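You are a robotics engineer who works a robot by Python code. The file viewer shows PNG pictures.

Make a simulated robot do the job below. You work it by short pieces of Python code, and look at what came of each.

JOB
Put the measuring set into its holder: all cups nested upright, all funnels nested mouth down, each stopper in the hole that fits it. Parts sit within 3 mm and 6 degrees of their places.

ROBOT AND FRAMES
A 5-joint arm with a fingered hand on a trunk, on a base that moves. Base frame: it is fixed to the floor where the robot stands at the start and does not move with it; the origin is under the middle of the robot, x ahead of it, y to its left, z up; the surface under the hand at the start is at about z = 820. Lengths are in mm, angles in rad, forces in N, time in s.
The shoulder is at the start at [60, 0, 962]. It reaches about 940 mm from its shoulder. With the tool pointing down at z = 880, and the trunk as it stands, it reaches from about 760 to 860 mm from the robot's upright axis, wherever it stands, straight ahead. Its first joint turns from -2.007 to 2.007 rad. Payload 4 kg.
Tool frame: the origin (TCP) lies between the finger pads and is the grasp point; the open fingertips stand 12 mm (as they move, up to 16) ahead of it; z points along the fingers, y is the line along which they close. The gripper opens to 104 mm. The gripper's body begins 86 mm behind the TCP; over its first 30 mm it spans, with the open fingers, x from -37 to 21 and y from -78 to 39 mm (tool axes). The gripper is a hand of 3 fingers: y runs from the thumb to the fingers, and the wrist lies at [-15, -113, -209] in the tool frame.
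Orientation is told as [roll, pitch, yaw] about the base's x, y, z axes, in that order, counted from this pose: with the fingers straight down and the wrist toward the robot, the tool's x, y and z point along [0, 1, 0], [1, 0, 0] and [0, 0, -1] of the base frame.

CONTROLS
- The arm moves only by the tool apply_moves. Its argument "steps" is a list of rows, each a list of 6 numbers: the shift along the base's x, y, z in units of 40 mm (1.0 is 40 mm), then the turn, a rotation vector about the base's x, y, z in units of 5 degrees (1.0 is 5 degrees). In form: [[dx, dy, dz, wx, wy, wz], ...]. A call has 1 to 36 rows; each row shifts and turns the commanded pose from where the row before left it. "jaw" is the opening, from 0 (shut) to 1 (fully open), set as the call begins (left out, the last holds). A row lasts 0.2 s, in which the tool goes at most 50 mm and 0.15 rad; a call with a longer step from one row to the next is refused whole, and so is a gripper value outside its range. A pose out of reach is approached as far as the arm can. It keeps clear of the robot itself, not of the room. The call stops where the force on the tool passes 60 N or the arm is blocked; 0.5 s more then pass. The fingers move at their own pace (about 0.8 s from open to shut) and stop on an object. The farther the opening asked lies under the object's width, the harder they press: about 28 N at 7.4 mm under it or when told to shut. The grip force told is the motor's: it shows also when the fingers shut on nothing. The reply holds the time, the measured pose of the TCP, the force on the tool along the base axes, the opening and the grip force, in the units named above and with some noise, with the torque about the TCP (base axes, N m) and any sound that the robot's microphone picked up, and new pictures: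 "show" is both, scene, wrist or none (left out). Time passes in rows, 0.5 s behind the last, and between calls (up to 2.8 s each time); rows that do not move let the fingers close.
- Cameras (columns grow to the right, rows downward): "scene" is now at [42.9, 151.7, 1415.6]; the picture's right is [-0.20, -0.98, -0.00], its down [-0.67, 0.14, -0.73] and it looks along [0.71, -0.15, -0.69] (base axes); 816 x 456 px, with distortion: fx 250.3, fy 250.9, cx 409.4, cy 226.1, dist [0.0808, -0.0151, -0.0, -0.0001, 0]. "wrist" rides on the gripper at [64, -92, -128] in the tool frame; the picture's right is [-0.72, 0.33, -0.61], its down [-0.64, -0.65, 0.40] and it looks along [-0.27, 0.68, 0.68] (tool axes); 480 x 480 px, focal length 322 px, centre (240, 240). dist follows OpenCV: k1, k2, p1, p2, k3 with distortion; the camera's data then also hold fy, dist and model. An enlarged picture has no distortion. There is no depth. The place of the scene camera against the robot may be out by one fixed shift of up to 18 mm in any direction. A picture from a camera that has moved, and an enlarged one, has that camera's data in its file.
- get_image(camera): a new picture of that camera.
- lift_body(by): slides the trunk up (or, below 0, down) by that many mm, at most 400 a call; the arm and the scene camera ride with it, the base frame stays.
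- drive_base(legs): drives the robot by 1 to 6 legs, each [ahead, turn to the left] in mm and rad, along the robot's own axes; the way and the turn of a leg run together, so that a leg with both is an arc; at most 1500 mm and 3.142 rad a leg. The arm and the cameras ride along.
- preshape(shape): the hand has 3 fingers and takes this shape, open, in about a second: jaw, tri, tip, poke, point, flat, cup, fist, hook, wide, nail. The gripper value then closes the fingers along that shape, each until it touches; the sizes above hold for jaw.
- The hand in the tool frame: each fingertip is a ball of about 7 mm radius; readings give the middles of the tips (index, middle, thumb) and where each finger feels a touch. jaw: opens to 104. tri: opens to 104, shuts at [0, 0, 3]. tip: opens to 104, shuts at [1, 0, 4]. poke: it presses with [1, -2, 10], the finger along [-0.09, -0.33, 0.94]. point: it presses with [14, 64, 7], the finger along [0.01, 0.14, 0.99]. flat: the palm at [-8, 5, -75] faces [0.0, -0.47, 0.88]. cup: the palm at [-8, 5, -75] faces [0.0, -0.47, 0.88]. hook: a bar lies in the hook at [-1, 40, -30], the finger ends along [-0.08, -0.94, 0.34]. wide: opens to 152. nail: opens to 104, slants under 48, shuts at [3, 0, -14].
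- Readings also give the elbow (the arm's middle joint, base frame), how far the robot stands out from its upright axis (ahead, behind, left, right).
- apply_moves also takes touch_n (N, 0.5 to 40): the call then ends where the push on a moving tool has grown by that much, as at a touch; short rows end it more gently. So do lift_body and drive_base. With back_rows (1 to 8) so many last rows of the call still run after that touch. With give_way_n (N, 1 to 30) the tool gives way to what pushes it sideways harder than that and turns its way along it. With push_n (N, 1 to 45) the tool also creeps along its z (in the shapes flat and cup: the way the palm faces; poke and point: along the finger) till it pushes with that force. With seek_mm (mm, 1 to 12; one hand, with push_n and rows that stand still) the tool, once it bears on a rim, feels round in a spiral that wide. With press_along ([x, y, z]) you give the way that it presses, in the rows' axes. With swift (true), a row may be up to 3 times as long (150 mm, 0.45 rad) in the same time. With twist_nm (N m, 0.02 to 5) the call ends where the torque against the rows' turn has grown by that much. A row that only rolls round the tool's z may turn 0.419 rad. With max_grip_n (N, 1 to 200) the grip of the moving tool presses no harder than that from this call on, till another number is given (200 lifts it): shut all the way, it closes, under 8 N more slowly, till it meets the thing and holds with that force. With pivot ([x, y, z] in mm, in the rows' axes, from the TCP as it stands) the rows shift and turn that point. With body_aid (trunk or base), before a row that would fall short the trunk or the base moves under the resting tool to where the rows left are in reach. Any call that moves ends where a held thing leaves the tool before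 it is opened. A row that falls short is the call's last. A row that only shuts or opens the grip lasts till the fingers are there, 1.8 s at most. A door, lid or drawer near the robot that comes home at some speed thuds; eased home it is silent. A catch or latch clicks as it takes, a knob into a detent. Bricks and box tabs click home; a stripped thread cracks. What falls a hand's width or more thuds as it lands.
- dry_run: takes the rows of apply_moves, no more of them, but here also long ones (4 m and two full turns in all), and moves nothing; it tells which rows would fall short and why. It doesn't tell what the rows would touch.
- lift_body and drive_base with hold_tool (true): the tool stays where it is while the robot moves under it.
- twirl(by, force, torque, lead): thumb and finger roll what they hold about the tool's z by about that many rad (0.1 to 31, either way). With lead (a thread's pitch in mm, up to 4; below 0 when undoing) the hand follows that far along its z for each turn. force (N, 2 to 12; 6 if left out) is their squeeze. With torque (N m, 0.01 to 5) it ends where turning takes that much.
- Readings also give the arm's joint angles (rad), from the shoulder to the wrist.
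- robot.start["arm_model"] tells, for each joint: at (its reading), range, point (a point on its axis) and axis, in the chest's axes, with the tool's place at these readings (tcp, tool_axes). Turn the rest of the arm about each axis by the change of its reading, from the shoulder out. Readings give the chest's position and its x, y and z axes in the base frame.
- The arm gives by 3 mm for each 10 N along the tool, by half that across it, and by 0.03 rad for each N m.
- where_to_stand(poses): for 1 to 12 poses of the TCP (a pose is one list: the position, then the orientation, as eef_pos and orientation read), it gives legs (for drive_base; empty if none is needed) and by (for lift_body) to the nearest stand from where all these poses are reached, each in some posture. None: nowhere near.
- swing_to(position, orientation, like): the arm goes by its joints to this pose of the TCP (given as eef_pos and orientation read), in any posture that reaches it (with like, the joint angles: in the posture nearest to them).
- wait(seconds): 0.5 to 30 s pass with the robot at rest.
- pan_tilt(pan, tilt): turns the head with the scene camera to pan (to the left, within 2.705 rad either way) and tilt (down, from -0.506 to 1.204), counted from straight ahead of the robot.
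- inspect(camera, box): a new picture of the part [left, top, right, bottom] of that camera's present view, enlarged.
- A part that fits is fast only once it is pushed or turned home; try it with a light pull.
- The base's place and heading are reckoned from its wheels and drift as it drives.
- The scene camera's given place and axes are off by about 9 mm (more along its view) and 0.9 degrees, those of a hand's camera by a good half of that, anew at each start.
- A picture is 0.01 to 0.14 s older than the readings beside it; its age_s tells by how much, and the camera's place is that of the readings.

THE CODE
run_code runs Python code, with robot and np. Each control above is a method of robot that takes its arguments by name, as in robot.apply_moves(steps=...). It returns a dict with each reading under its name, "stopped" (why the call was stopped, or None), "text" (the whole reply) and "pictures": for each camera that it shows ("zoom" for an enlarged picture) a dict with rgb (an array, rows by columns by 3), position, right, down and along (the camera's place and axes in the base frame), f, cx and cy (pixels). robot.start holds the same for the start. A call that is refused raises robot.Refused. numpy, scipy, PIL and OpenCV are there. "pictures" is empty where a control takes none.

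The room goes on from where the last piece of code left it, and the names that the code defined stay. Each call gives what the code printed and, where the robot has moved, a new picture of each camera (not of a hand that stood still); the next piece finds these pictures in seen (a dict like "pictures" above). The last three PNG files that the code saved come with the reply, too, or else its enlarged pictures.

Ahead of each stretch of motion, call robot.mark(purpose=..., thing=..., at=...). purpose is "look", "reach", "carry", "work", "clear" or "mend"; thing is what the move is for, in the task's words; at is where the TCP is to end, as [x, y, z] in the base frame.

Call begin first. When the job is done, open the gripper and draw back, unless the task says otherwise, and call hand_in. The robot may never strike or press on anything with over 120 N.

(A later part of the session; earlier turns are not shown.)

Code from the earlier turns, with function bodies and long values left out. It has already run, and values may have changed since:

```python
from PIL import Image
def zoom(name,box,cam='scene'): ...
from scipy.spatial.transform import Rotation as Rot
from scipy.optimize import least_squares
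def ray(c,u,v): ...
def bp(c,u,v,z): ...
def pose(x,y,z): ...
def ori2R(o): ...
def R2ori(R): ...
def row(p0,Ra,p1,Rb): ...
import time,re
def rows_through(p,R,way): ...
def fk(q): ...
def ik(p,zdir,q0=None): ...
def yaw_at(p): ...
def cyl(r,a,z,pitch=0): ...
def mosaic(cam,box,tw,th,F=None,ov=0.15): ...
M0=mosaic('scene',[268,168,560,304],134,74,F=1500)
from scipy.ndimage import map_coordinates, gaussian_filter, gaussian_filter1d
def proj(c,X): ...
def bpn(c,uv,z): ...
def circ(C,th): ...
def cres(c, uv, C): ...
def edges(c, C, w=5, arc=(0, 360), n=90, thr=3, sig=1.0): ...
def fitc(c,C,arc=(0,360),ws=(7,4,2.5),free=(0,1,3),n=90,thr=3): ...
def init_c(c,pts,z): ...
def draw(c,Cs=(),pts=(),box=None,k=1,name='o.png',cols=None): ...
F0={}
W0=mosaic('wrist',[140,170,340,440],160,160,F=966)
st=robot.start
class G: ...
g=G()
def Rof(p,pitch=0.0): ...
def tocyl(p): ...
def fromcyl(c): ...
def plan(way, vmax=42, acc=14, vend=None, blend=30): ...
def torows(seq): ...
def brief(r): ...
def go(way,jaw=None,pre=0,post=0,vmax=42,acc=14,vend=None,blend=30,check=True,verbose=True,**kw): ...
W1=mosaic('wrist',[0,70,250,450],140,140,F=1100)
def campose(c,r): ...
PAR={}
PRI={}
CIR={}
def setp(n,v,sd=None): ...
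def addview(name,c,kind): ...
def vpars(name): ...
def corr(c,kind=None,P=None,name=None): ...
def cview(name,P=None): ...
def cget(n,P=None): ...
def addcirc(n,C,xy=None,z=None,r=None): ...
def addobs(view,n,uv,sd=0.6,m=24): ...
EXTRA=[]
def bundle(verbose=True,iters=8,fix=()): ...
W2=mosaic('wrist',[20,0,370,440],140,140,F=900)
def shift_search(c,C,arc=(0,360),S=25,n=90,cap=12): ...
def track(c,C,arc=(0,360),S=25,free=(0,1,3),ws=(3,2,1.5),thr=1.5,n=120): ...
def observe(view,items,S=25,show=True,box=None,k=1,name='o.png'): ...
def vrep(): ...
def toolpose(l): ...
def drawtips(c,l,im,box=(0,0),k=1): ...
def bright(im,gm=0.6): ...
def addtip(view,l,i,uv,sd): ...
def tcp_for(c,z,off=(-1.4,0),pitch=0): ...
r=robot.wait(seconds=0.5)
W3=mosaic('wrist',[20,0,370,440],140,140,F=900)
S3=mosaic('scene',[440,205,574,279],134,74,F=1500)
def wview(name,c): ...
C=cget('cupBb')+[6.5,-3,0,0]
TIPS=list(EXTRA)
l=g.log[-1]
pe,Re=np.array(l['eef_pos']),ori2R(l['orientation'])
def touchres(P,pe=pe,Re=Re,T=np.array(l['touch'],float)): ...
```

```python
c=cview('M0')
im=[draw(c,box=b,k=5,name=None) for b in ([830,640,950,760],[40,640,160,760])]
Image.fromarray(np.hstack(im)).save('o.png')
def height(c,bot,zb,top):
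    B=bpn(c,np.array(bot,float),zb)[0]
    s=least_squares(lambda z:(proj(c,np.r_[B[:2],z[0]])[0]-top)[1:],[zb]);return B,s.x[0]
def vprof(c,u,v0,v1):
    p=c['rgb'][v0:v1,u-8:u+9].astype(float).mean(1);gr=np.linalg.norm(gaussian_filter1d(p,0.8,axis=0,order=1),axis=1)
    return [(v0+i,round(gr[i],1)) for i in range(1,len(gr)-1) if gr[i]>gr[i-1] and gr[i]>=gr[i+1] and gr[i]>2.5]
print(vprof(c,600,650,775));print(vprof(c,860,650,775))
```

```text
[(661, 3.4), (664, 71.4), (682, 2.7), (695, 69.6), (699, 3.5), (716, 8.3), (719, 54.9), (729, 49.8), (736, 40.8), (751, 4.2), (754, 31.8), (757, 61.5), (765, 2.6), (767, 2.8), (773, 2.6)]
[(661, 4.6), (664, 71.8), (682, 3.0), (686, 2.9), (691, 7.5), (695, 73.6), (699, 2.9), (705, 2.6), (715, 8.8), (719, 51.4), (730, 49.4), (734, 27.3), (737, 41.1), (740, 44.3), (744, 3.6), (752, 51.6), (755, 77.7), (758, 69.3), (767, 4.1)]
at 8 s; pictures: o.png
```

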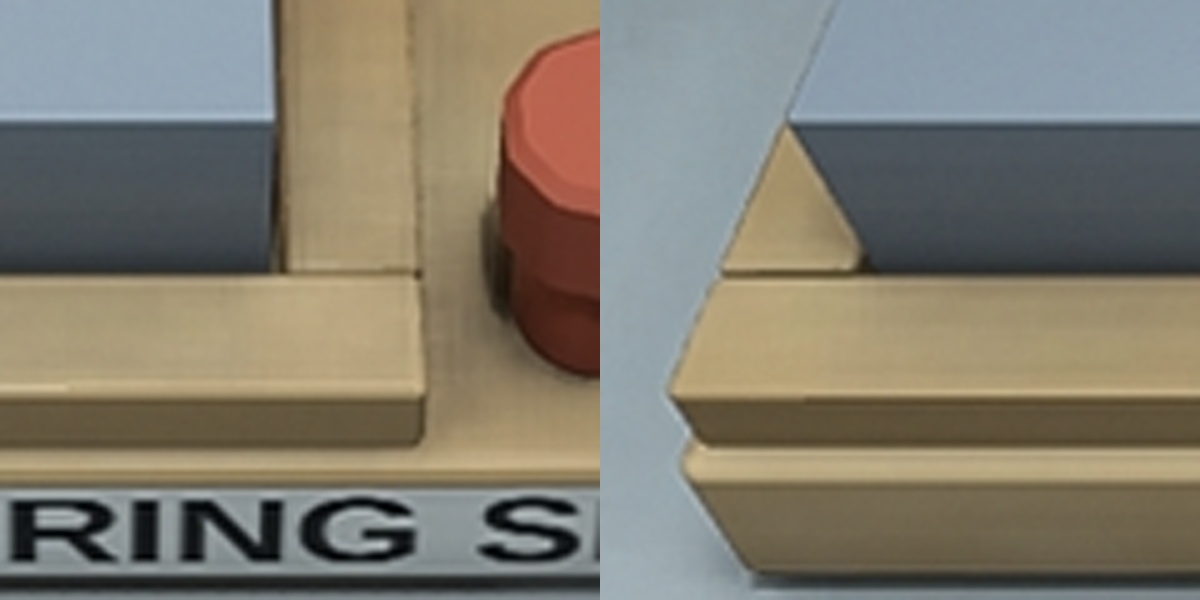

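```python
c=cview('M0');zt=PAR['zt']
B,z1=height(c,(800,729.5),zt,(800,718));print('strip',z1-zt)
B2=bpn(c,np.array([800,694.7]),z1)[0];ex=c['along'].copy();ex[2]=0;ex/=np.linalg.norm(ex)
B2[:2]+=ex[:2]*1.0
s=least_squares(lambda z:(proj(c,np.r_[B2[:2],z[0]])[0]-[800,664])[1:],[z1]);print('holder top',s.x,s.x-zt)
print('tray thick',height(c,(600,735.5),zt,(600,755))[1]-zt)
PRI['zh']=(s.x[0],2.0);PAR['zh']=s.x[0]
for n in CIR:
    if n[0]=='h':
        C,uv=F0[n];k=(M0['position'][2]-860)
        D=init_c(c,uv,PAR['zh'])
        for kk,v in zip(CIR[n],D): PAR[kk]=v
bundle()
def depth_of(n,pts):
    C=cget(n)
    s=least_squares(lambda z:cres(c,np.array(pts,float),np.r_[C[:2],z[0],C[3]]),[C[2]-10]);return C[2]-s.x[0]
c=cview('M0')
print('depths',depth_of('hC',[(325,414),(250,432)]),depth_of('hF',[(727,401)]),depth_of('h7',[(717,608)]),depth_of('h3',[(355,606)]),depth_of('h8',[(817,617)]))
for n in CIR: print(n,cget(n).round(1),[round(g.sd[k],1) for k in CIR[n]])
```

```text
strip 8.980281838499536
holder top [871.44641733] [30.50847622]
tray thick -15.67648995803745
sp [3.92, 8.57, 6.63] [2.83, 1.32, 3.37]
sr [-0.0095, -0.0005, 0.0055] [0.0011, 0.0037, 0.0036]
wp [5.18, -1.88, -17.77] [0.74, 0.9, 1.17]
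wr [-0.0028, -0.0061, 0.0002] [0.0033, 0.0023, 0.0035]
{'zt': (840.9, 0.7), 'zh': (871.4, 2.0), 'zs': (869.3, 0.7)} worst [('W2', 'cupRb', 0.8), ('W1', 'cupRb', 0.8), ('W1', 'cupYb', 0.74), ('W3', 'cupB2b', 0.71), ('W1', 'cupWb', 0.61), ('W3', 'sD', 0.53), ('W3', 'cupWb', 0.53), ('W1', 'cupW', 0.52)] median 0.24
depths 11.864120235473479 4.405065180546899 20.362506785503683 20.682051017449112 21.14412800022194
cupB [ 448.7 -176.6  902.1   46. ] [0.5, 0.6, 0.6, 0.2]
cupBb [ 448.7 -176.6  840.9   45.8] [0.5, 0.6, 0.7, 0.2]
cupG [687.  216.9 906.8  40.7] [2.5, 2.3, 0.9, 0.3]
cupGb [687.  216.9 840.9  40.1] [2.5, 2.3, 0.7, 0.5]
cupY [ 586.6 -255.7  909.6   35.7] [0.8, 1.0, 0.7, 0.2]
cupYb [ 586.6 -255.7  840.9   35.3] [0.8, 1.0, 0.7, 0.3]
cupO [528.3 -34.4 915.1  30.3] [1.1, 1.0, 0.9, 0.2]
cupOb [528.3 -34.4 840.9  29.7] [1.1, 1.0, 0.7, 0.5]
cupR [ 685.7 -246.5  918.1   25.3] [1.2, 1.3, 0.7, 0.1]
cupRb [ 685.7 -246.5  840.9   25.1] [1.2, 1.3, 0.7, 0.2]
cupW [ 706.2 -169.   922.    20.1] [1.2, 1.4, 0.7, 0.1]
cupWb [ 706.2 -169.   840.9   19.3] [1.2, 1.4, 0.7, 0.2]
funG [639.9 -54.5 927.1  18.5] [1.2, 1.2, 0.7, 0.1]
funGb [639.9 -54.5 840.9  46.2] [1.2, 1.2, 0.7, 0.2]
funY [696.2  80.9 919.6  15. ] [1.8, 1.8, 0.7, 0.1]
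funYb [696.2  80.9 840.9  40.1] [1.8, 1.8, 0.7, 0.3]
funO [425.2 -51.9 912.2  11.5] [0.9, 0.9, 0.7, 0.1]
funOb [425.2 -51.9 840.9  34.1] [0.9, 0.9, 0.7, 0.2]
funR [764.  303.2 898.4   7. ] [3.0, 2.8, 100.0, 100.0]
funRb [764.  303.2 840.9  27.9] [3.0, 2.8, 0.7, 0.3]
funW [ 609.2 -162.3  897.     4.5] [0.8, 1.0, 0.6, 0.0]
funWb [ 609.2 -162.3  840.9   22.1] [0.8, 1.0, 0.7, 0.1]
sA [665.4 319.4 869.3  13.8] [2.9, 2.6, 0.7, 0.2]
sB [812.3 188.3 869.3  16.1] [100.0, 100.0, 0.7, 100.0]
sC [609.2 117.6 869.3  12.3] [1.8, 1.7, 0.7, 0.2]
sD [ 531.6 -105.6  869.3   10.8] [0.7, 0.8, 0.7, 0.1]
sE [ 494.9 -284.8  869.3    7.8] [0.7, 0.8, 0.7, 0.1]
sF [386.6  27.2 869.3   9.4] [1.3, 1.3, 0.7, 0.1]
sG [ 355.1 -174.   869.3   18.2] [0.7, 0.9, 0.7, 0.1]
sH [ 341.5 -231.3  869.3   15.2] [0.8, 1.0, 0.7, 0.1]
h1 [483.2 354.6 871.4  12.7] [3.3, 2.7, 2.0, 0.1]
h2 [475.8 319.5 871.4   6.6] [3.1, 2.5, 2.0, 0.1]
h3 [467.4 279.9 871.4  17.2] [3.0, 2.3, 2.0, 0.1]
h4 [458.4 237.4 871.4   9.7] [2.8, 2.1, 2.0, 0.1]
h5 [450.  197.9 871.4  14.2] [2.6, 1.9, 2.0, 0.1]
h6 [442.  159.9 871.4   8.2] [2.4, 1.7, 2.0, 0.1]
h7 [433.6 120.4 871.4  15.7] [2.3, 1.6, 2.0, 0.1]
h8 [424.7  77.9 871.4  11.2] [2.1, 1.4, 2.0, 0.1]
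hC [555.9 302.3 871.4  47.9] [3.3, 2.4, 2.0, 0.3]
hF [514.4 106.2 871.4  47.9] [2.4, 1.5, 2.0, 0.3]
cupB2 [ 455.1 -179.9  902.1   46. ] [0.5, 0.6, 0.6, 0.2]
cupB2b [ 455.1 -179.9  840.9   45.8] [0.5, 0.6, 0.7, 0.2]
at 8 s; pictures: none, as the robot has not moved
```

```python
g.held=np.array([1.8,0.6])
tgt=tcp_for(cget('hC'),935,g.held)
robot.mark(purpose='carry',thing='blue cup',at=[round(tgt[0]),round(tgt[1]),905])
a=tocyl(g.p);b=tocyl(tgt)
r=go([np.r_[g.p[:2]+[8,0],985],fromcyl([b[0],b[1]-0.05,985]),tgt],vmax=42,acc=11,blend=45,post=1)
```

```text
stopped: None {'t': 11.9, 'eef_pos': [557.1, 300.5, 934.8], 'orientation': [-0.003, -0.001, 0.522], 'contact_force': [-0.1, -0.1, -1.7], 'opening': 89.9, 'finger_force': 11.9, 'fingertips': [[5.9, 55.2, 4.3], [-11.2, 48.4, 3.1], [-0.6, -52.7, 3.4]]} {'touch': [[7.1, 43.8, -14.7], [-9.3, 43.7, 4.1], [1.1, -45.9, -13.7]]}
  rows 20 cmd [556.3 300.4 935. ] [0.    0.    0.518] err [ 0.8  0.1 -0.2]
at 12 s; pictures: scene, wrist
```

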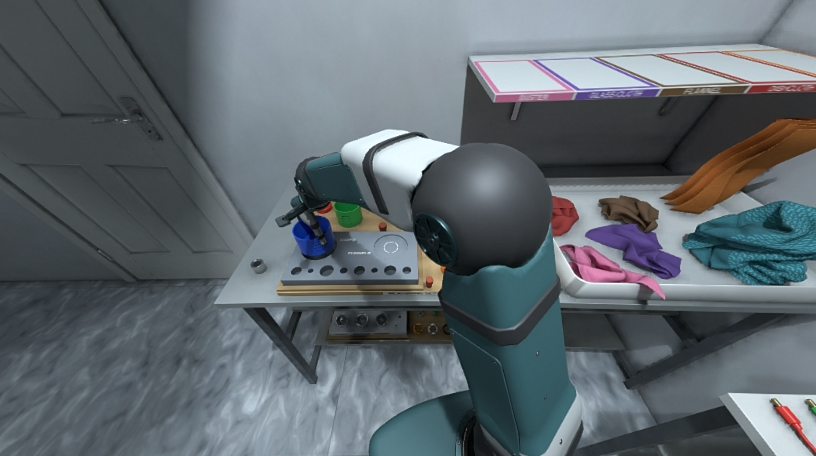

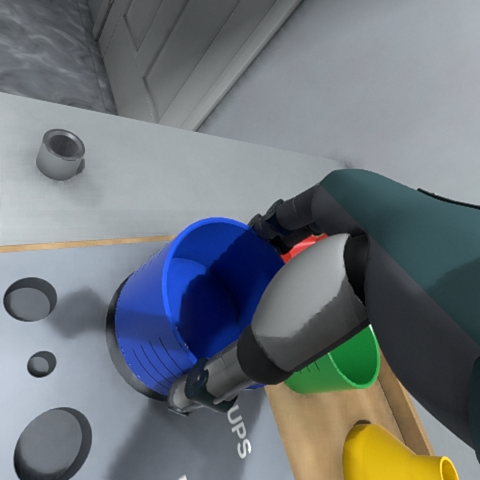

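```python
W4=mosaic('wrist',[0,200,480,480],140,140,F=900);wview('W4',W4)
S4=mosaic('scene',[274,212,408,286],134,74,F=1500);addview('S4',S4,'s')
L4=g.log[-1]
pe,Re=np.array(L4['eef_pos']),ori2R(L4['orientation'])
top=pe+Re@[1.8,-0.8,-14.2]
HC=[np.r_[top,46],np.r_[top-[0,0,61.2],45.8]]
draw(cview('W4'),[cget(n) for n in ['hC','h1','h2','h3','cupG','funY','funYb']]+HC,name='o.png');
draw(cview('S4'),[cget(n) for n in ['hC','h1','h2','h3','h7','hF']]+HC,name='o2.png',k=1.5);
```

```text
at 12 s; pictures: o.png, o2.png
```

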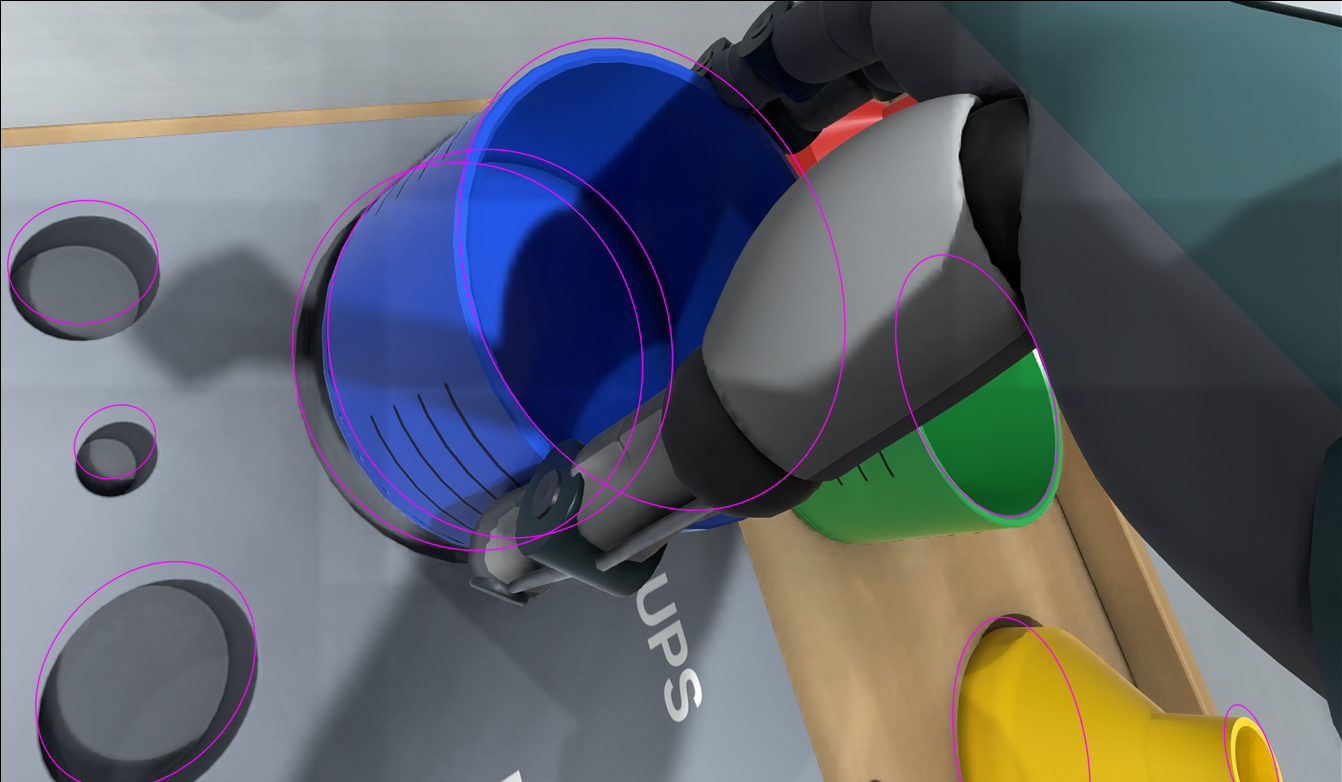

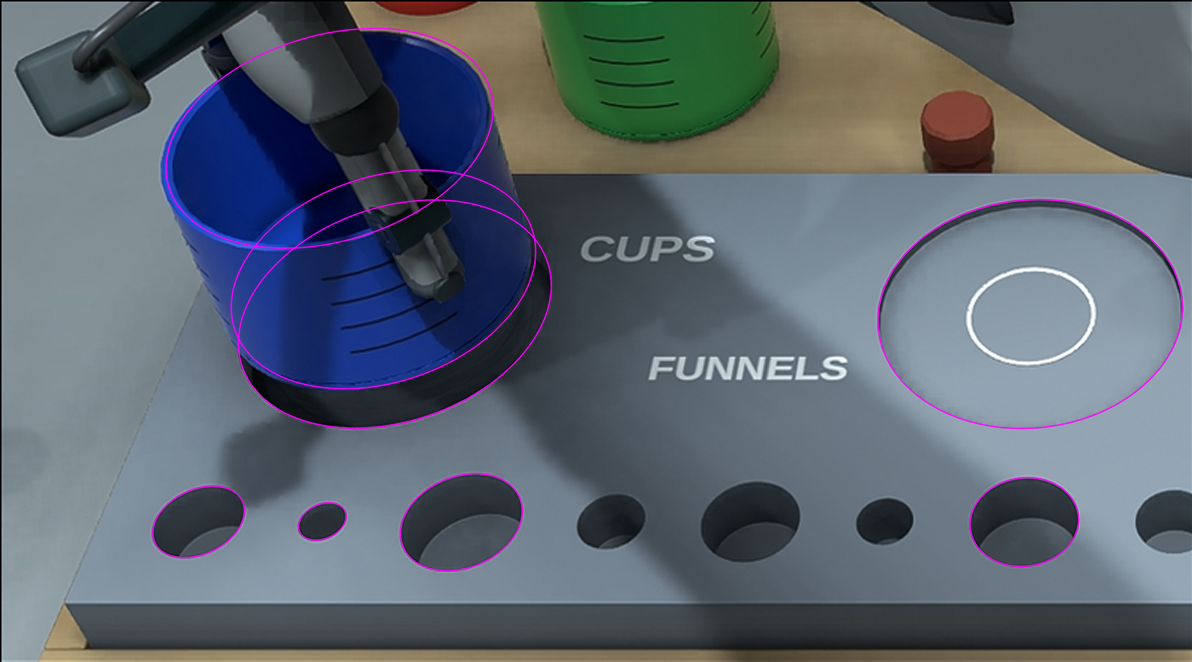

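```python
addcirc('H4t',HC[0],r='cupB.r');addcirc('H4b',HC[1],r='cupBb.r')
observe('W4',['h1','h2',('h3',None),('hC',(-75,5)),('funYb',(-60,0)),('H4t',(-190,-40),1.2),('H4b',(-70,10),1.5)],S=22)
observe('S4',['h1','h2','h3','h4','h5','h6','h7','hF',('hC',(-70,75)),('H4t',[(-150,-5),(70,130)],1.2),('H4b',(-70,70),1.2)],S=8,name='o2.png',k=1.5)
```

```text
h1 [-0.8 -3.2  0.  -0. ] 120 0.19
  h2 [-0.8 -3.1  0.   0. ] 120 0.09
  h3 [-0.8 -3.   0.  -0. ] 92 0.26
  hC [-0.6 -3.3  0.   0.3] 26 0.38
  funYb [-0.6 -3.4  0.  -0.3] 19 0.06
  H4t [-2.  -2.2  0.   0.2] 40 0.29
  H4b [-1.6 -1.8  0.   0.4] 26 0.34
  h1 [-0.1  0.   0.   0. ] 120 0.07
  h2 [-0.1  0.   0.   0. ] 120 0.05
  h3 [-0.1  0.1  0.  -0. ] 120 0.07
  h4 [-0.1  0.1  0.  -0. ] 120 0.06
  h5 [-0.1  0.   0.  -0. ] 120 0.06
  h6 [-0.1  0.   0.   0. ] 120 0.06
  h7 [-0.1  0.   0.  -0. ] 120 0.07
  hF [-0.1 -0.   0.   0. ] 120 0.15
  hC [ 0.1  0.   0.  -0. ] 48 0.11
  H4t [-0.8  1.3  0.  -0. ] 65 0.28
  H4b [0.5 1.8 0.  0.7] 46 0.15
at 12 s; pictures: o.png, o2.png
```

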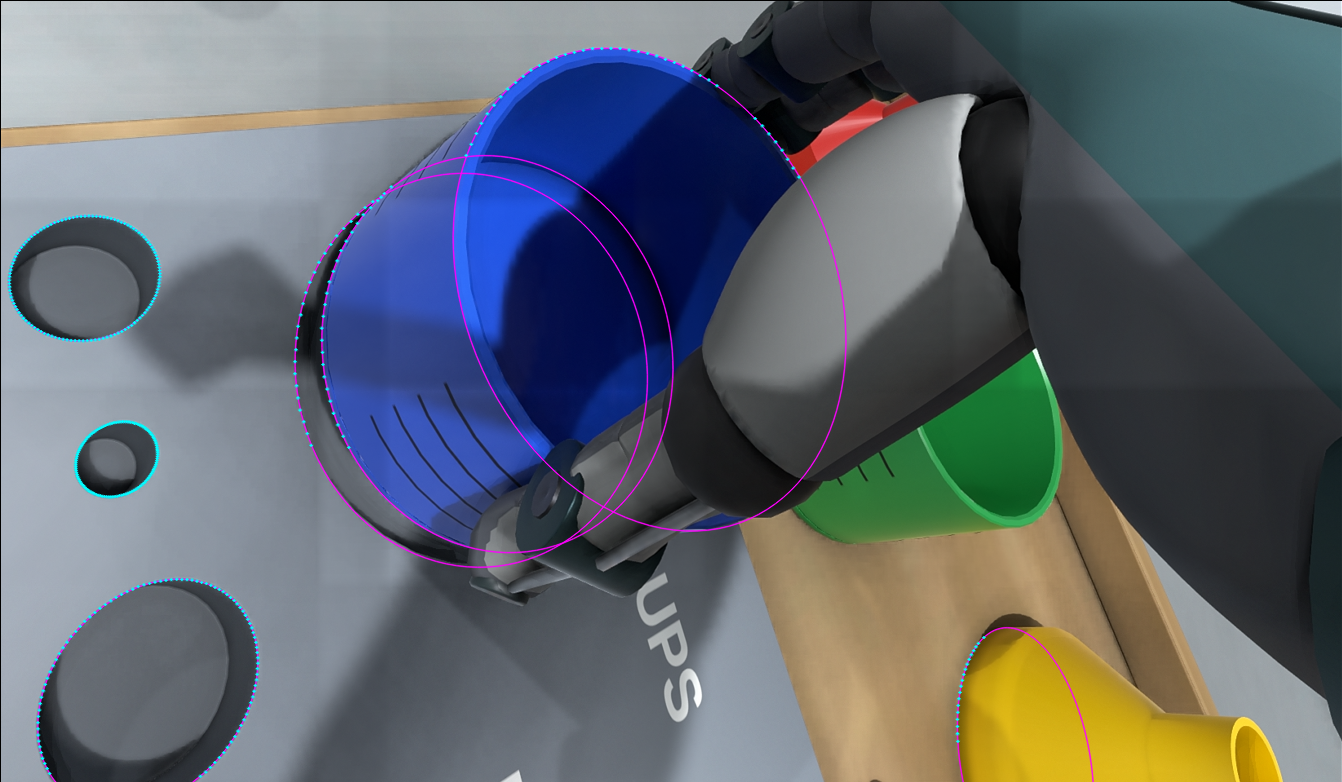

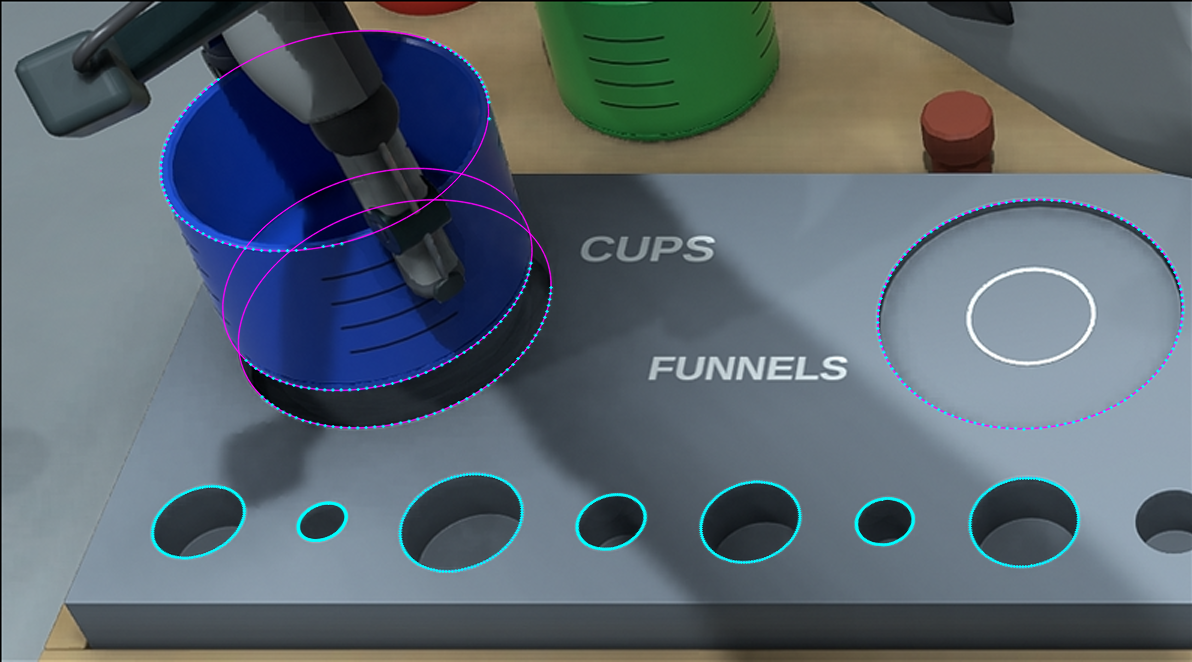

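```python
def addtouch(l,n,rim=(0,2),sd=0.8):
    pe,Re=np.array(l['eef_pos']),ori2R(l['orientation']);T=np.array([t for t in l['touch'] if t is not None],float)
    def f(P):
        C=cget(n,P);X=T@Re.T+pe
        return np.r_[(np.hypot(X[:,0]-C[0],X[:,1]-C[1])-C[3])/(sd*1.5),(X[list(rim),2]-C[2])/1.2]
    EXTRA.append((CIR[n],f))
addtouch(L4,'H4t')
EXTRA.append((['H4t.z','H4b.z','cupB.z','zt'],lambda P:((P['H4t.z']-P['H4b.z'])-(P['cupB.z']-P['zt']))/0.3))
bundle();vrep()
for n in ['H4t','H4b','hC','hF','cupG','cupY']: print(n,cget(n).round(1),[round(g.sd[k],1) for k in CIR[n]])
print('cup in tool',Re.T@(cget('H4t')[:3]-pe),Re.T@(cget('H4b')[:3]-pe),[np.round(f(PAR),1) for k,f in EXTRA])
```

```text
sp [4.96, 8.82, 9.7] [0.87, 0.69, 0.99]
sr [-0.009, -0.0003, 0.0055] [0.0008, 0.0014, 0.0012]
wp [5.3, -2.09, -16.53] [0.59, 0.56, 0.6]
wr [-0.0024, -0.006, 0.0009] [0.0014, 0.0013, 0.0015]
{'zt': (841.4, 0.6), 'zh': (870.6, 0.6), 'zs': (869.6, 0.6)} worst [('W2', 'cupRb', 0.79), ('W1', 'cupRb', 0.77), ('W1', 'cupYb', 0.71), ('W1', 'cupWb', 0.67), ('W3', 'cupB2b', 0.64), ('W3', 'cupWb', 0.55), ('W1', 'cupW', 0.54), ('W3', 'sD', 0.53)] median 0.22
W1 [-0.08  0.83  0.41] [-0.001   0.0001 -0.0003]
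W2 [-0.98 -0.46 -0.45] [ 0.0007 -0.001   0.0006]
W3 [ 0.94  0.18 -0.63] [-0.0003  0.0009 -0.0012]
W4 [ 0.24 -0.59  0.58] [ 0.0006 -0.0003  0.0008]
H4t [554.7 300.7 948.9  45.9] [0.6, 0.8, 0.6, 0.1]
H4b [554.6 301.1 888.4  45.7] [0.7, 0.8, 0.6, 0.1]
hC [556.8 300.3 870.6  47.8] [0.7, 0.8, 0.6, 0.1]
hF [515.3 104.7 870.6  47.8] [0.5, 0.7, 0.6, 0.1]
cupG [686.3 215.  907.   40.5] [1.0, 1.0, 0.8, 0.2]
cupY [ 586.3 -255.6  909.8   35.5] [0.6, 0.8, 0.6, 0.1]
cup in tool [  1.35385616  -1.98805076 -14.13111575] [ 1.90735363 -1.9049796  46.41399917] [array([-0.8,  1.1]), array([ 0.2, -0. ]), array([ 0.4, -0.9]), array([0.1, 0.1]), array([-0.4,  0.9]), array([-0.8, -0.4,  0.3, -0.1,  0.9]), array([ 0.2,  0.9, -1.6,  0.5, -0.4]), -0.6]
at 12 s; pictures: none, as the robot has not moved
```

```python
def resync(r):
    g.p=np.array(r['eef_pos'],float);g.R=ori2R(r['orientation'])
_go=go
def go(*a,**k):
    r=_go(*a,**k)
    if r['stopped']: resync(r)
    return r
d=cget('hC')[:2]-cget('H4b')[:2]
tgt=np.r_[g.p[:2]+d,g.p[2]-31.5]
robot.mark(purpose='carry',thing='blue cup',at=tgt.round().tolist())
r=go([np.r_[tgt[:2],g.p[2]-10],tgt],vmax=5,acc=5,vend=2,blend=4,touch_n=3);print(r['text'])
```

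```text
stopped: stopped in row 8: the force on the tool changed by as much as was asked; the commanded pose now lies on the row's line, as far along as the tool got {'t': 14.3, 'eef_pos': [559.3, 298.6, 903.2], 'orientation': [-0.004, 0.0, 0.518], 'contact_force': [0.3, 0.9, -1.7], 'opening': 89.6, 'finger_force': 12.0, 'fingertips': [[5.9, 55.2, 4.3], [-10.8, 47.0, 4.2], [1.0, -52.5, 3.4]]} {'touch': [[7.7, 44.2, -14.5], [-8.7, 42.7, 4.2], [1.1, -46.9, -13.8]]}
  rows 8 cmd [558.5 299.6 903.5] [0.    0.    0.515] err [ 0.8 -1.  -0.3]
t: 14.3
eef_pos: [559.3, 298.6, 903.2]
orientation: [-0.004, 0.0, 0.518]
contact_force: [0.3, 0.9, -1.7]
ft_torque: [-0.02, 0.01, -0.01]
opening: 89.6
finger_force: 12.0
shape: jaw
fingertips: [[5.9, 55.2, 4.3], [-10.8, 47.0, 4.2], [1.0, -52.5, 3.4]]
touch: [[7.7, 44.2, -14.5], [-8.7, 42.7, 4.2], [1.1, -46.9, -13.8]]
joint angles: [-0.513, 0.337, 0.0, 1.794, 0.0, 0.365, -0.005]
elbow: [188.1, 73.6, 1270.5]
joints allow a turn about the tool's z of: [0.0, 0.0]
trunk travel left (down, up): [-475.0, 515.0]
robot x, y, heading: [0.3, -1.4, -0.0]
stands out: [632.0, 286.0, 341.0, 326.0]
chest position: [-0.7, -0.3, 961.5]
chest axes: [[1.0, 0.0, -0.0001], [0.0, 1.0, -0.0002], [0.0001, 0.0002, 1.0]]
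head pan, tilt: [-0.202, 0.757]
stopped in row 8: the force on the tool changed by as much as was asked; the commanded pose now lies on the row's line, as far along as the tool got
at 14 s; pictures: scene, wrist
```

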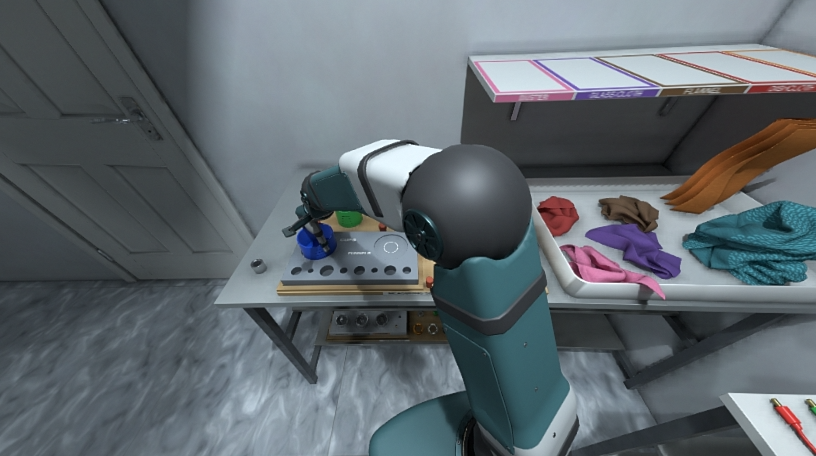

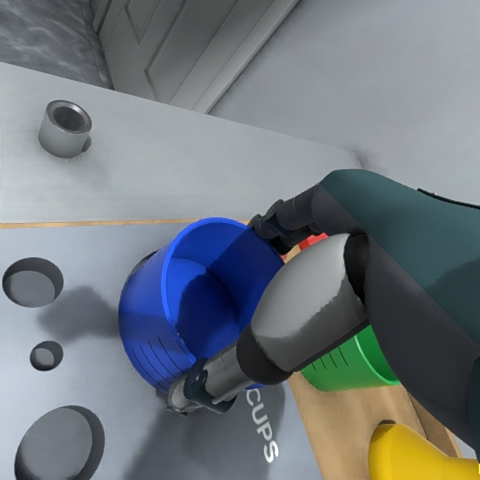

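```python
g.p=np.array([558.5,299.6,903.3]);g.R=Rof(g.p)
def go(way,jaw=None,pre=0,post=0,vmax=42,acc=14,vend=None,blend=30,check=True,verbose=True,**kw):
    seq=plan(way,vmax,acc,vend,blend) if way else []
    seq=[(g.p,g.pitch)]*pre+seq;seq=seq+[seq[-1] if seq else (g.p,g.pitch)]*post
    rows=torows(seq)
    if check and way:
        d=robot.dry_run(steps=rows)
        if d.get('would fall short'): raise RuntimeError(d['text'])
    if jaw is not None: kw['jaw']=jaw
    r=robot.apply_moves(steps=rows,**kw);start=(g.p,g.pitch)
    g.p,g.pitch=seq[-1];e=np.array(r['eef_pos'])
    if r['stopped']:
        m=re.search(r'row (\d+)',r['stopped'])
        if m and "row's line" in r['stopped']:
            k=int(m.group(1));a=([start]+seq)[k-1];b=seq[k-1];dd=b[0]-a[0]
            t=((e-a[0])@dd)/(dd@dd) if dd@dd>1e-9 else 0
            g.p=a[0]+t*dd;g.pitch=a[1]+np.clip(t,0,1)*(b[1]-a[1])
        else: g.p=e
    g.R=Rof(g.p,g.pitch)
    g.last=r;g.log.append({k:v for k,v in r.items() if k!='pictures'})
    if verbose: brief(r);print('  rows',len(rows),'cmd',g.p.round(1),R2ori(g.R).round(3),'err',(e-g.p).round(1))
    return r
def scene(box,name=None):
    c=mosaic('scene',box,134,74,F=1500)
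    if abs(c['position'][2]-M0['position'][2])<2:
        for k in('position','right','down','along'): c[k]=M0[k]
    if name: addview(name,c,'s')
    return c
def localize(c,items,S=12,verbose=True):
    # pose of one wrist picture from mapped circles; returns the corrected camera
    c0=corr(c);obs=[]
    for it in items:
        it=(it,) if isinstance(it,str) else it
        n=it[0];arc=it[1] if len(it)>1 and it[1] else ((-70,70) if n.endswith('b') else (0,360))
        try: C,uv,e=track(c0,cget(n),arc,S)
        except Exception as ex: print('lost',n);continue
        if verbose: print('   lm',n,(C-cget(n)).round(1),len(uv),round(e,2))
        obs.append((n,uv[np.linspace(0,len(uv)-1,min(len(uv),24)).astype(int)]))
    A=np.c_[c0['right'],c0['down'],c0['along']]
    def mk(x):
        B=A@Rot.from_rotvec(x[3:]).as_matrix();d=dict(c0);d.update(position=c0['position']+A@x[:3],right=B[:,0],down=B[:,1],along=B[:,2]);return d
    def f(x): d=mk(x);return np.r_[np.concatenate([cres(d,uv,cget(n))/(2.0*c['f']/900) for n,uv in obs]),x[:3]/0.7,x[3:]/0.0015]
    s=least_squares(f,np.zeros(6),loss='soft_l1',x_scale=[1,1,1,.002,.002,.002])
    if verbose: print('   pose corr',s.x[:3].round(2),s.x[3:].round(4))
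    d=mk(s.x);d['obs']=obs;return d
def multifit(obs,C,free=(0,1,2)):
    C=np.array(C,float);free=list(free)
    def f(x):
        D=C.copy();D[free]=x
        return np.concatenate([cres(c,uv,D)*((D[:3]-c['position'])@c['along'])/c['f']/np.sqrt(len(uv)/24) for c,uv in obs])
    s=least_squares(f,C[free],loss='soft_l1',f_scale=0.3);C[free]=s.x;return C,np.sqrt(np.mean(s.fun**2))
W5=mosaic('wrist',[0,200,300,480],140,140,F=900);S5=scene([274,212,408,286])
cw=localize(W5,['h1','h2','h3']);cs=corr(S5)
C0=np.r_[cget('hC')[:2],917.5,45.9]
Ca,ua,_=track(cw,C0,(-190,-40),12);Cb,ub,_=track(cs,C0,[(-150,-5),(70,130)],8)
print(Ca.round(1),Cb.round(1),multifit([(cw,ua),(cs,ub)],C0),cget('hC'))
draw(cw,[Ca],[ua],name='o.png');draw(cs,[Cb],[ub],name='o2.png',k=1.5);
```

```text
lm h1 [-0.9 -1.   0.  -0. ] 120 0.23
   lm h2 [-0.8 -1.   0.  -0. ] 120 0.13
   lm h3 [-0.7 -1.   0.  -0. ] 82 0.28
   pose corr [ 0.1  -0.97  0.51] [-0.      0.0007  0.0016]
[557.8 299.5 917.5  46.3] [558.  299.7 917.5  45.9] (array([557.26702068, 299.60166737, 918.24452633,  45.9       ]), 0.08857851961696257) [556.78581763 300.27951903 870.64624545  47.75708914]
at 14 s; pictures: o.png, o2.png
```

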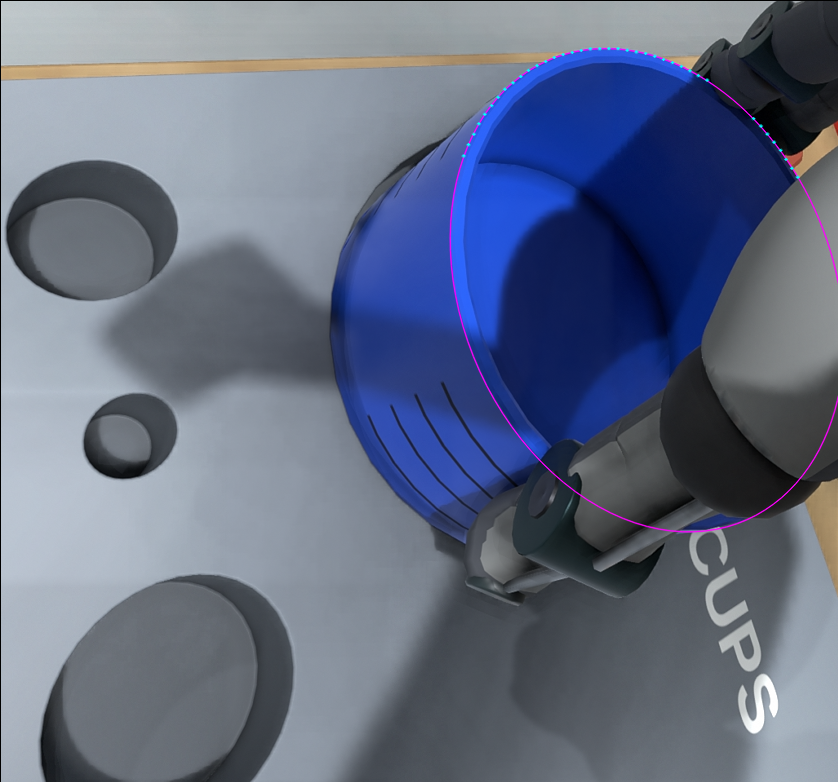

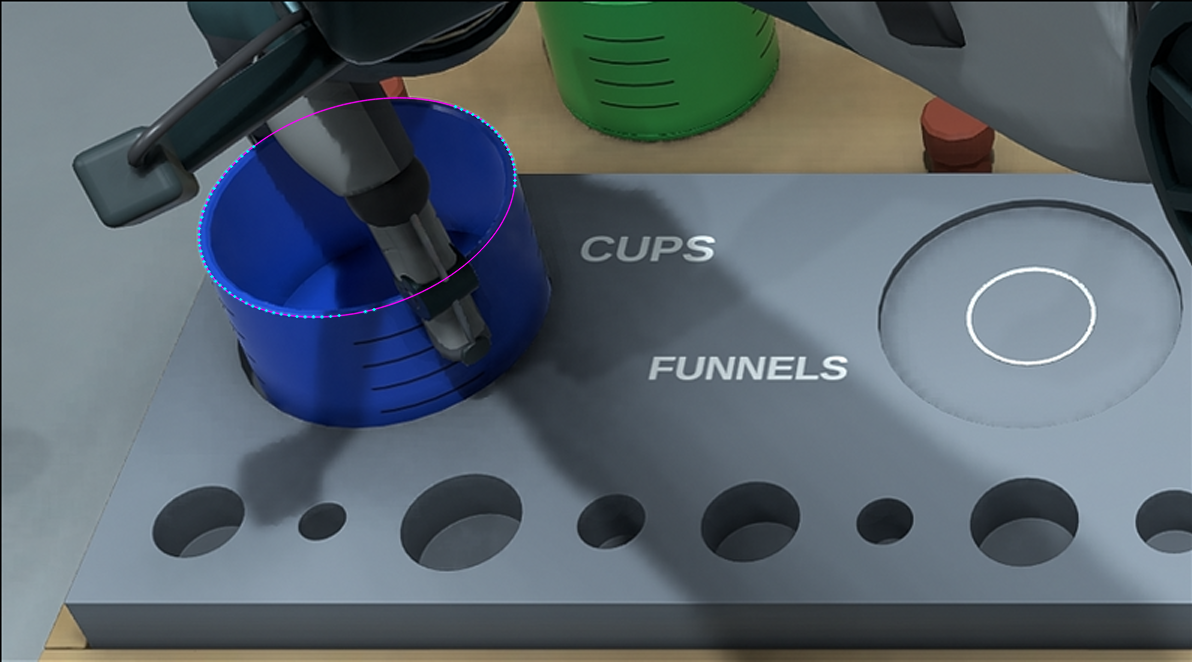

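```python
robot.mark(purpose='clear',thing='blue cup',at=g.p.round().tolist())
r=go([],pre=1,jaw=1.0)
C=cget('cupG');tgt=tcp_for(C,C[2]-1.0,(0,-1))
robot.mark(purpose='reach',thing='green cup',at=tgt.round().tolist())
r=go([np.r_[g.p[:2],948],np.r_[tgt[:2],948],tgt],vmax=35,acc=11,blend=16)
S6=scene([274,190,408,264]);cs=corr(S6)
W6=mosaic('wrist',[0,150,330,480],140,140,F=900);cw=corr(W6)
draw(cw,[cget('cupG'),cget('cupGb'),cget('sA'),cget('hC'),np.r_[557.3,299.6,918.2,45.9]],name='o.png');
draw(cs,[cget('cupG'),np.r_[557.3,299.6,918.2,45.9]],name='o2.png',k=1.5);
```

```text
stopped: None {'t': 15.3, 'eef_pos': [558.3, 297.8, 903.5], 'orientation': [-0.002, 0.0, 0.518], 'contact_force': [0.4, 0.2, 0.6], 'opening': 103.8, 'finger_force': 0.1, 'fingertips': [[5.9, 58.2, 3.3], [-11.4, 59.4, 3.6], [0.0, -59.9, 1.0]]} {'mean force': [0.14, -0.11, 0.02], 'touch': [[6.8, 43.9, -13.9], None, None]}
  rows 1 cmd [558.5 299.6 903.3] [0.    0.    0.515] err [-0.2 -1.8  0.2]
stopped: None {'t': 17.7, 'eef_pos': [686.7, 214.9, 907.8], 'orientation': [-0.004, 0.002, 0.312], 'contact_force': [-0.3, 0.5, -0.4], 'opening': 96.8, 'finger_force': 0.0, 'fingertips': [[5.7, 56.8, 3.1], [-11.4, 59.4, 3.6], [-0.6, -59.1, 0.6]]} {}
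  rows 10 cmd [687.3 215.3 906. ] [0.    0.    0.308] err [-0.6 -0.4  1.8]
at 22 s; pictures: scene, wrist, o.png, o2.png
```

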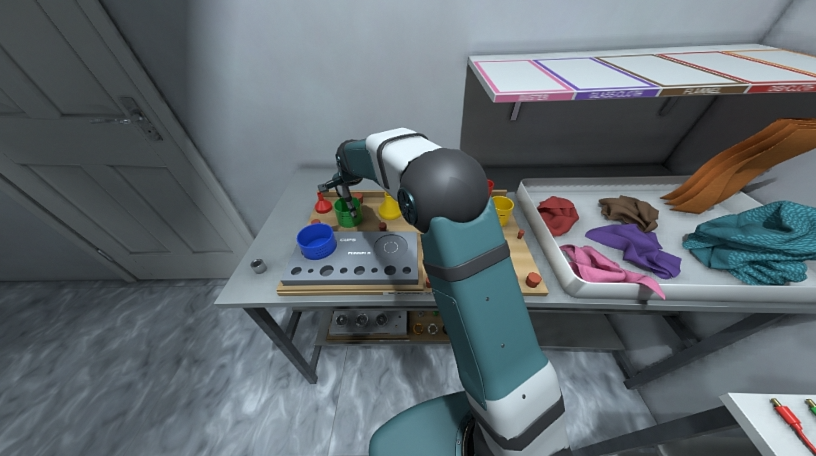

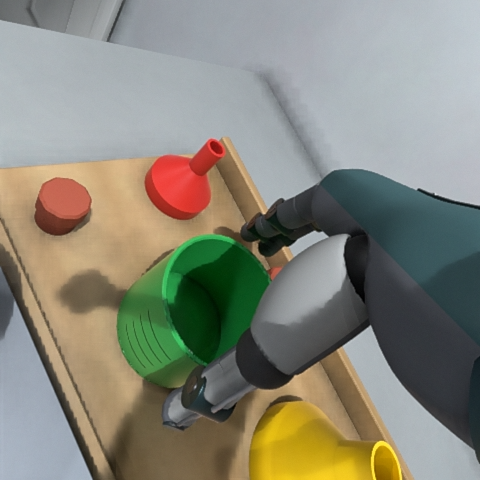

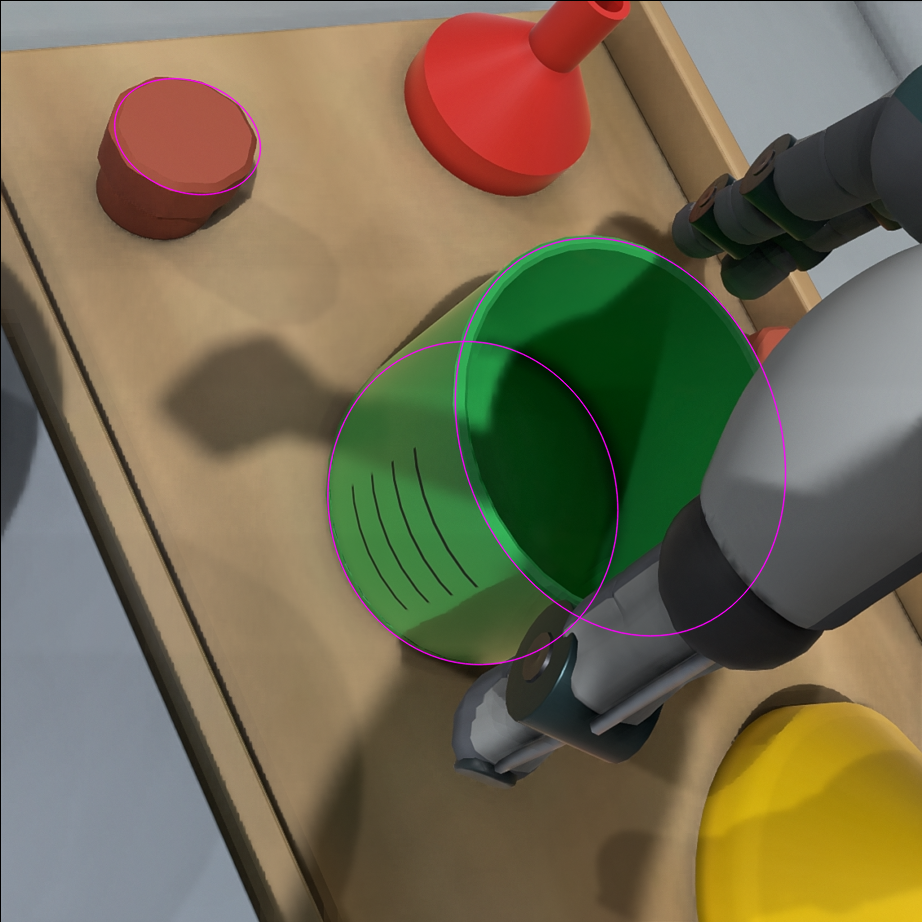

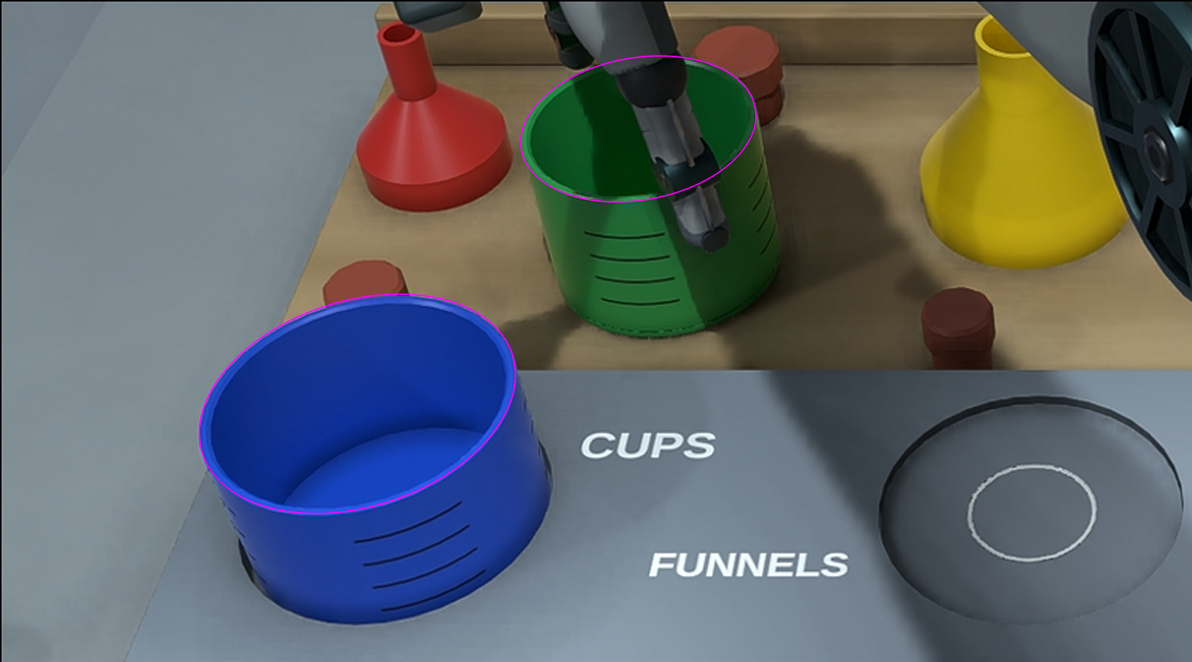

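```python
W6b=mosaic('wrist',[0,110,430,480],140,140,F=900);wview('W6',W6b);addview('S6',S6,'s');L6=g.log[-1]
c=cview('W6')
B=cget('funRb');PAR['funR.z']=PAR['zt']+63.5;PAR['funR.r']=8.0
observe('W6',['sA',('cupG',(-190,-10)),('cupGb',(-70,20)),'funRb',('funR',None,1.0),('funYb',(-70,-10))],S=10)
observe('S6',[('funR',None,1.0),'funRb'],S=5,name='o2.png',k=1.5)
bundle();vrep()
VL={'W1':g.log[0],'W2':g.log[1],'W3':g.log[4],'W4':L4,'W6':L6}
for v,l in VL.items():
    c=cview(v);R=ori2R(l['orientation']);print(v,l['t'],(R.T@(c['position']-l['eef_pos'])).round(1),(R.T@c['along']).round(4),(R.T@c['right']).round(4))
for n in['funR','funRb','cupG']: print(n,cget(n).round(1))
```

```text
sA [-0.6  0.6  0.   0. ] 119 0.72
  cupG [0.  0.6 0.  0. ] 58 0.24
  cupGb [1.  0.4 0.  1. ] 30 0.29
  funRb [-0.1  0.7  0.   0.1] 46 0.07
  funR [-0.2  0.6  0.  -0. ] 118 0.14
  funYb [-0.1  0.6  0.  -0.3] 19 0.09
  funR [-1.1  0.1  0.  -0.7] 110 0.61
  funRb [ 0.2 -0.2  0.   0. ] 46 0.05
sp [5.36, 8.76, 9.7] [0.78, 0.67, 0.87]
sr [-0.0091, -0.0009, 0.0049] [0.0007, 0.0013, 0.0011]
wp [5.32, -2.11, -16.45] [0.57, 0.55, 0.57]
wr [-0.0026, -0.0064, 0.0004] [0.0013, 0.0011, 0.0013]
{'zt': (841.5, 0.6), 'zh': (870.6, 0.6), 'zs': (869.7, 0.6)} worst [('S6', 'funR', 1.1), ('W2', 'cupRb', 0.79), ('W1', 'cupRb', 0.76), ('W1', 'cupYb', 0.72), ('W1', 'cupWb', 0.66), ('W6', 'sA', 0.64), ('W3', 'cupB2b', 0.64), ('W3', 'cupWb', 0.54)] median 0.24
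W1 [-0.07  0.77  0.35] [-0.0007  0.     -0.0003]
W2 [-0.94 -0.48 -0.57] [ 0.001  -0.0011  0.0006]
W3 [ 0.98  0.17 -0.75] [ 0.0001  0.0009 -0.0012]
W4 [ 0.09 -0.58  0.4 ] [ 0.0006 -0.0005  0.0007]
W6 [0.06 0.07 0.47] [-0.0011  0.0004  0.0002]
W1 3.0 [  66.7  -98.8 -143.1] [-0.2674  0.68    0.6827] [-0.7206  0.3292 -0.6102]
W2 4.6 [  67.4  -99.5 -141.1] [-0.2665  0.6801  0.683 ] [-0.7197  0.3309 -0.6104]
W3 7.7 [  66.1  -98.2 -142.5] [-0.265   0.679   0.6846] [-0.7217  0.3312 -0.6078]
W4 11.9 [  66.5  -99.9 -142.1] [-0.2677  0.6795  0.6831] [-0.7238  0.3261 -0.6081]
W6 17.7 [  65.7 -100.2 -141.1] [-0.2666  0.681   0.682 ] [-0.7224  0.3272 -0.6091]
funR [762.7 301.  904.7   7.9]
funRb [762.7 301.  841.5  27.8]
cupG [687.1 215.2 906.1  40.7]
at 28 s; pictures: o.png, o2.png
```

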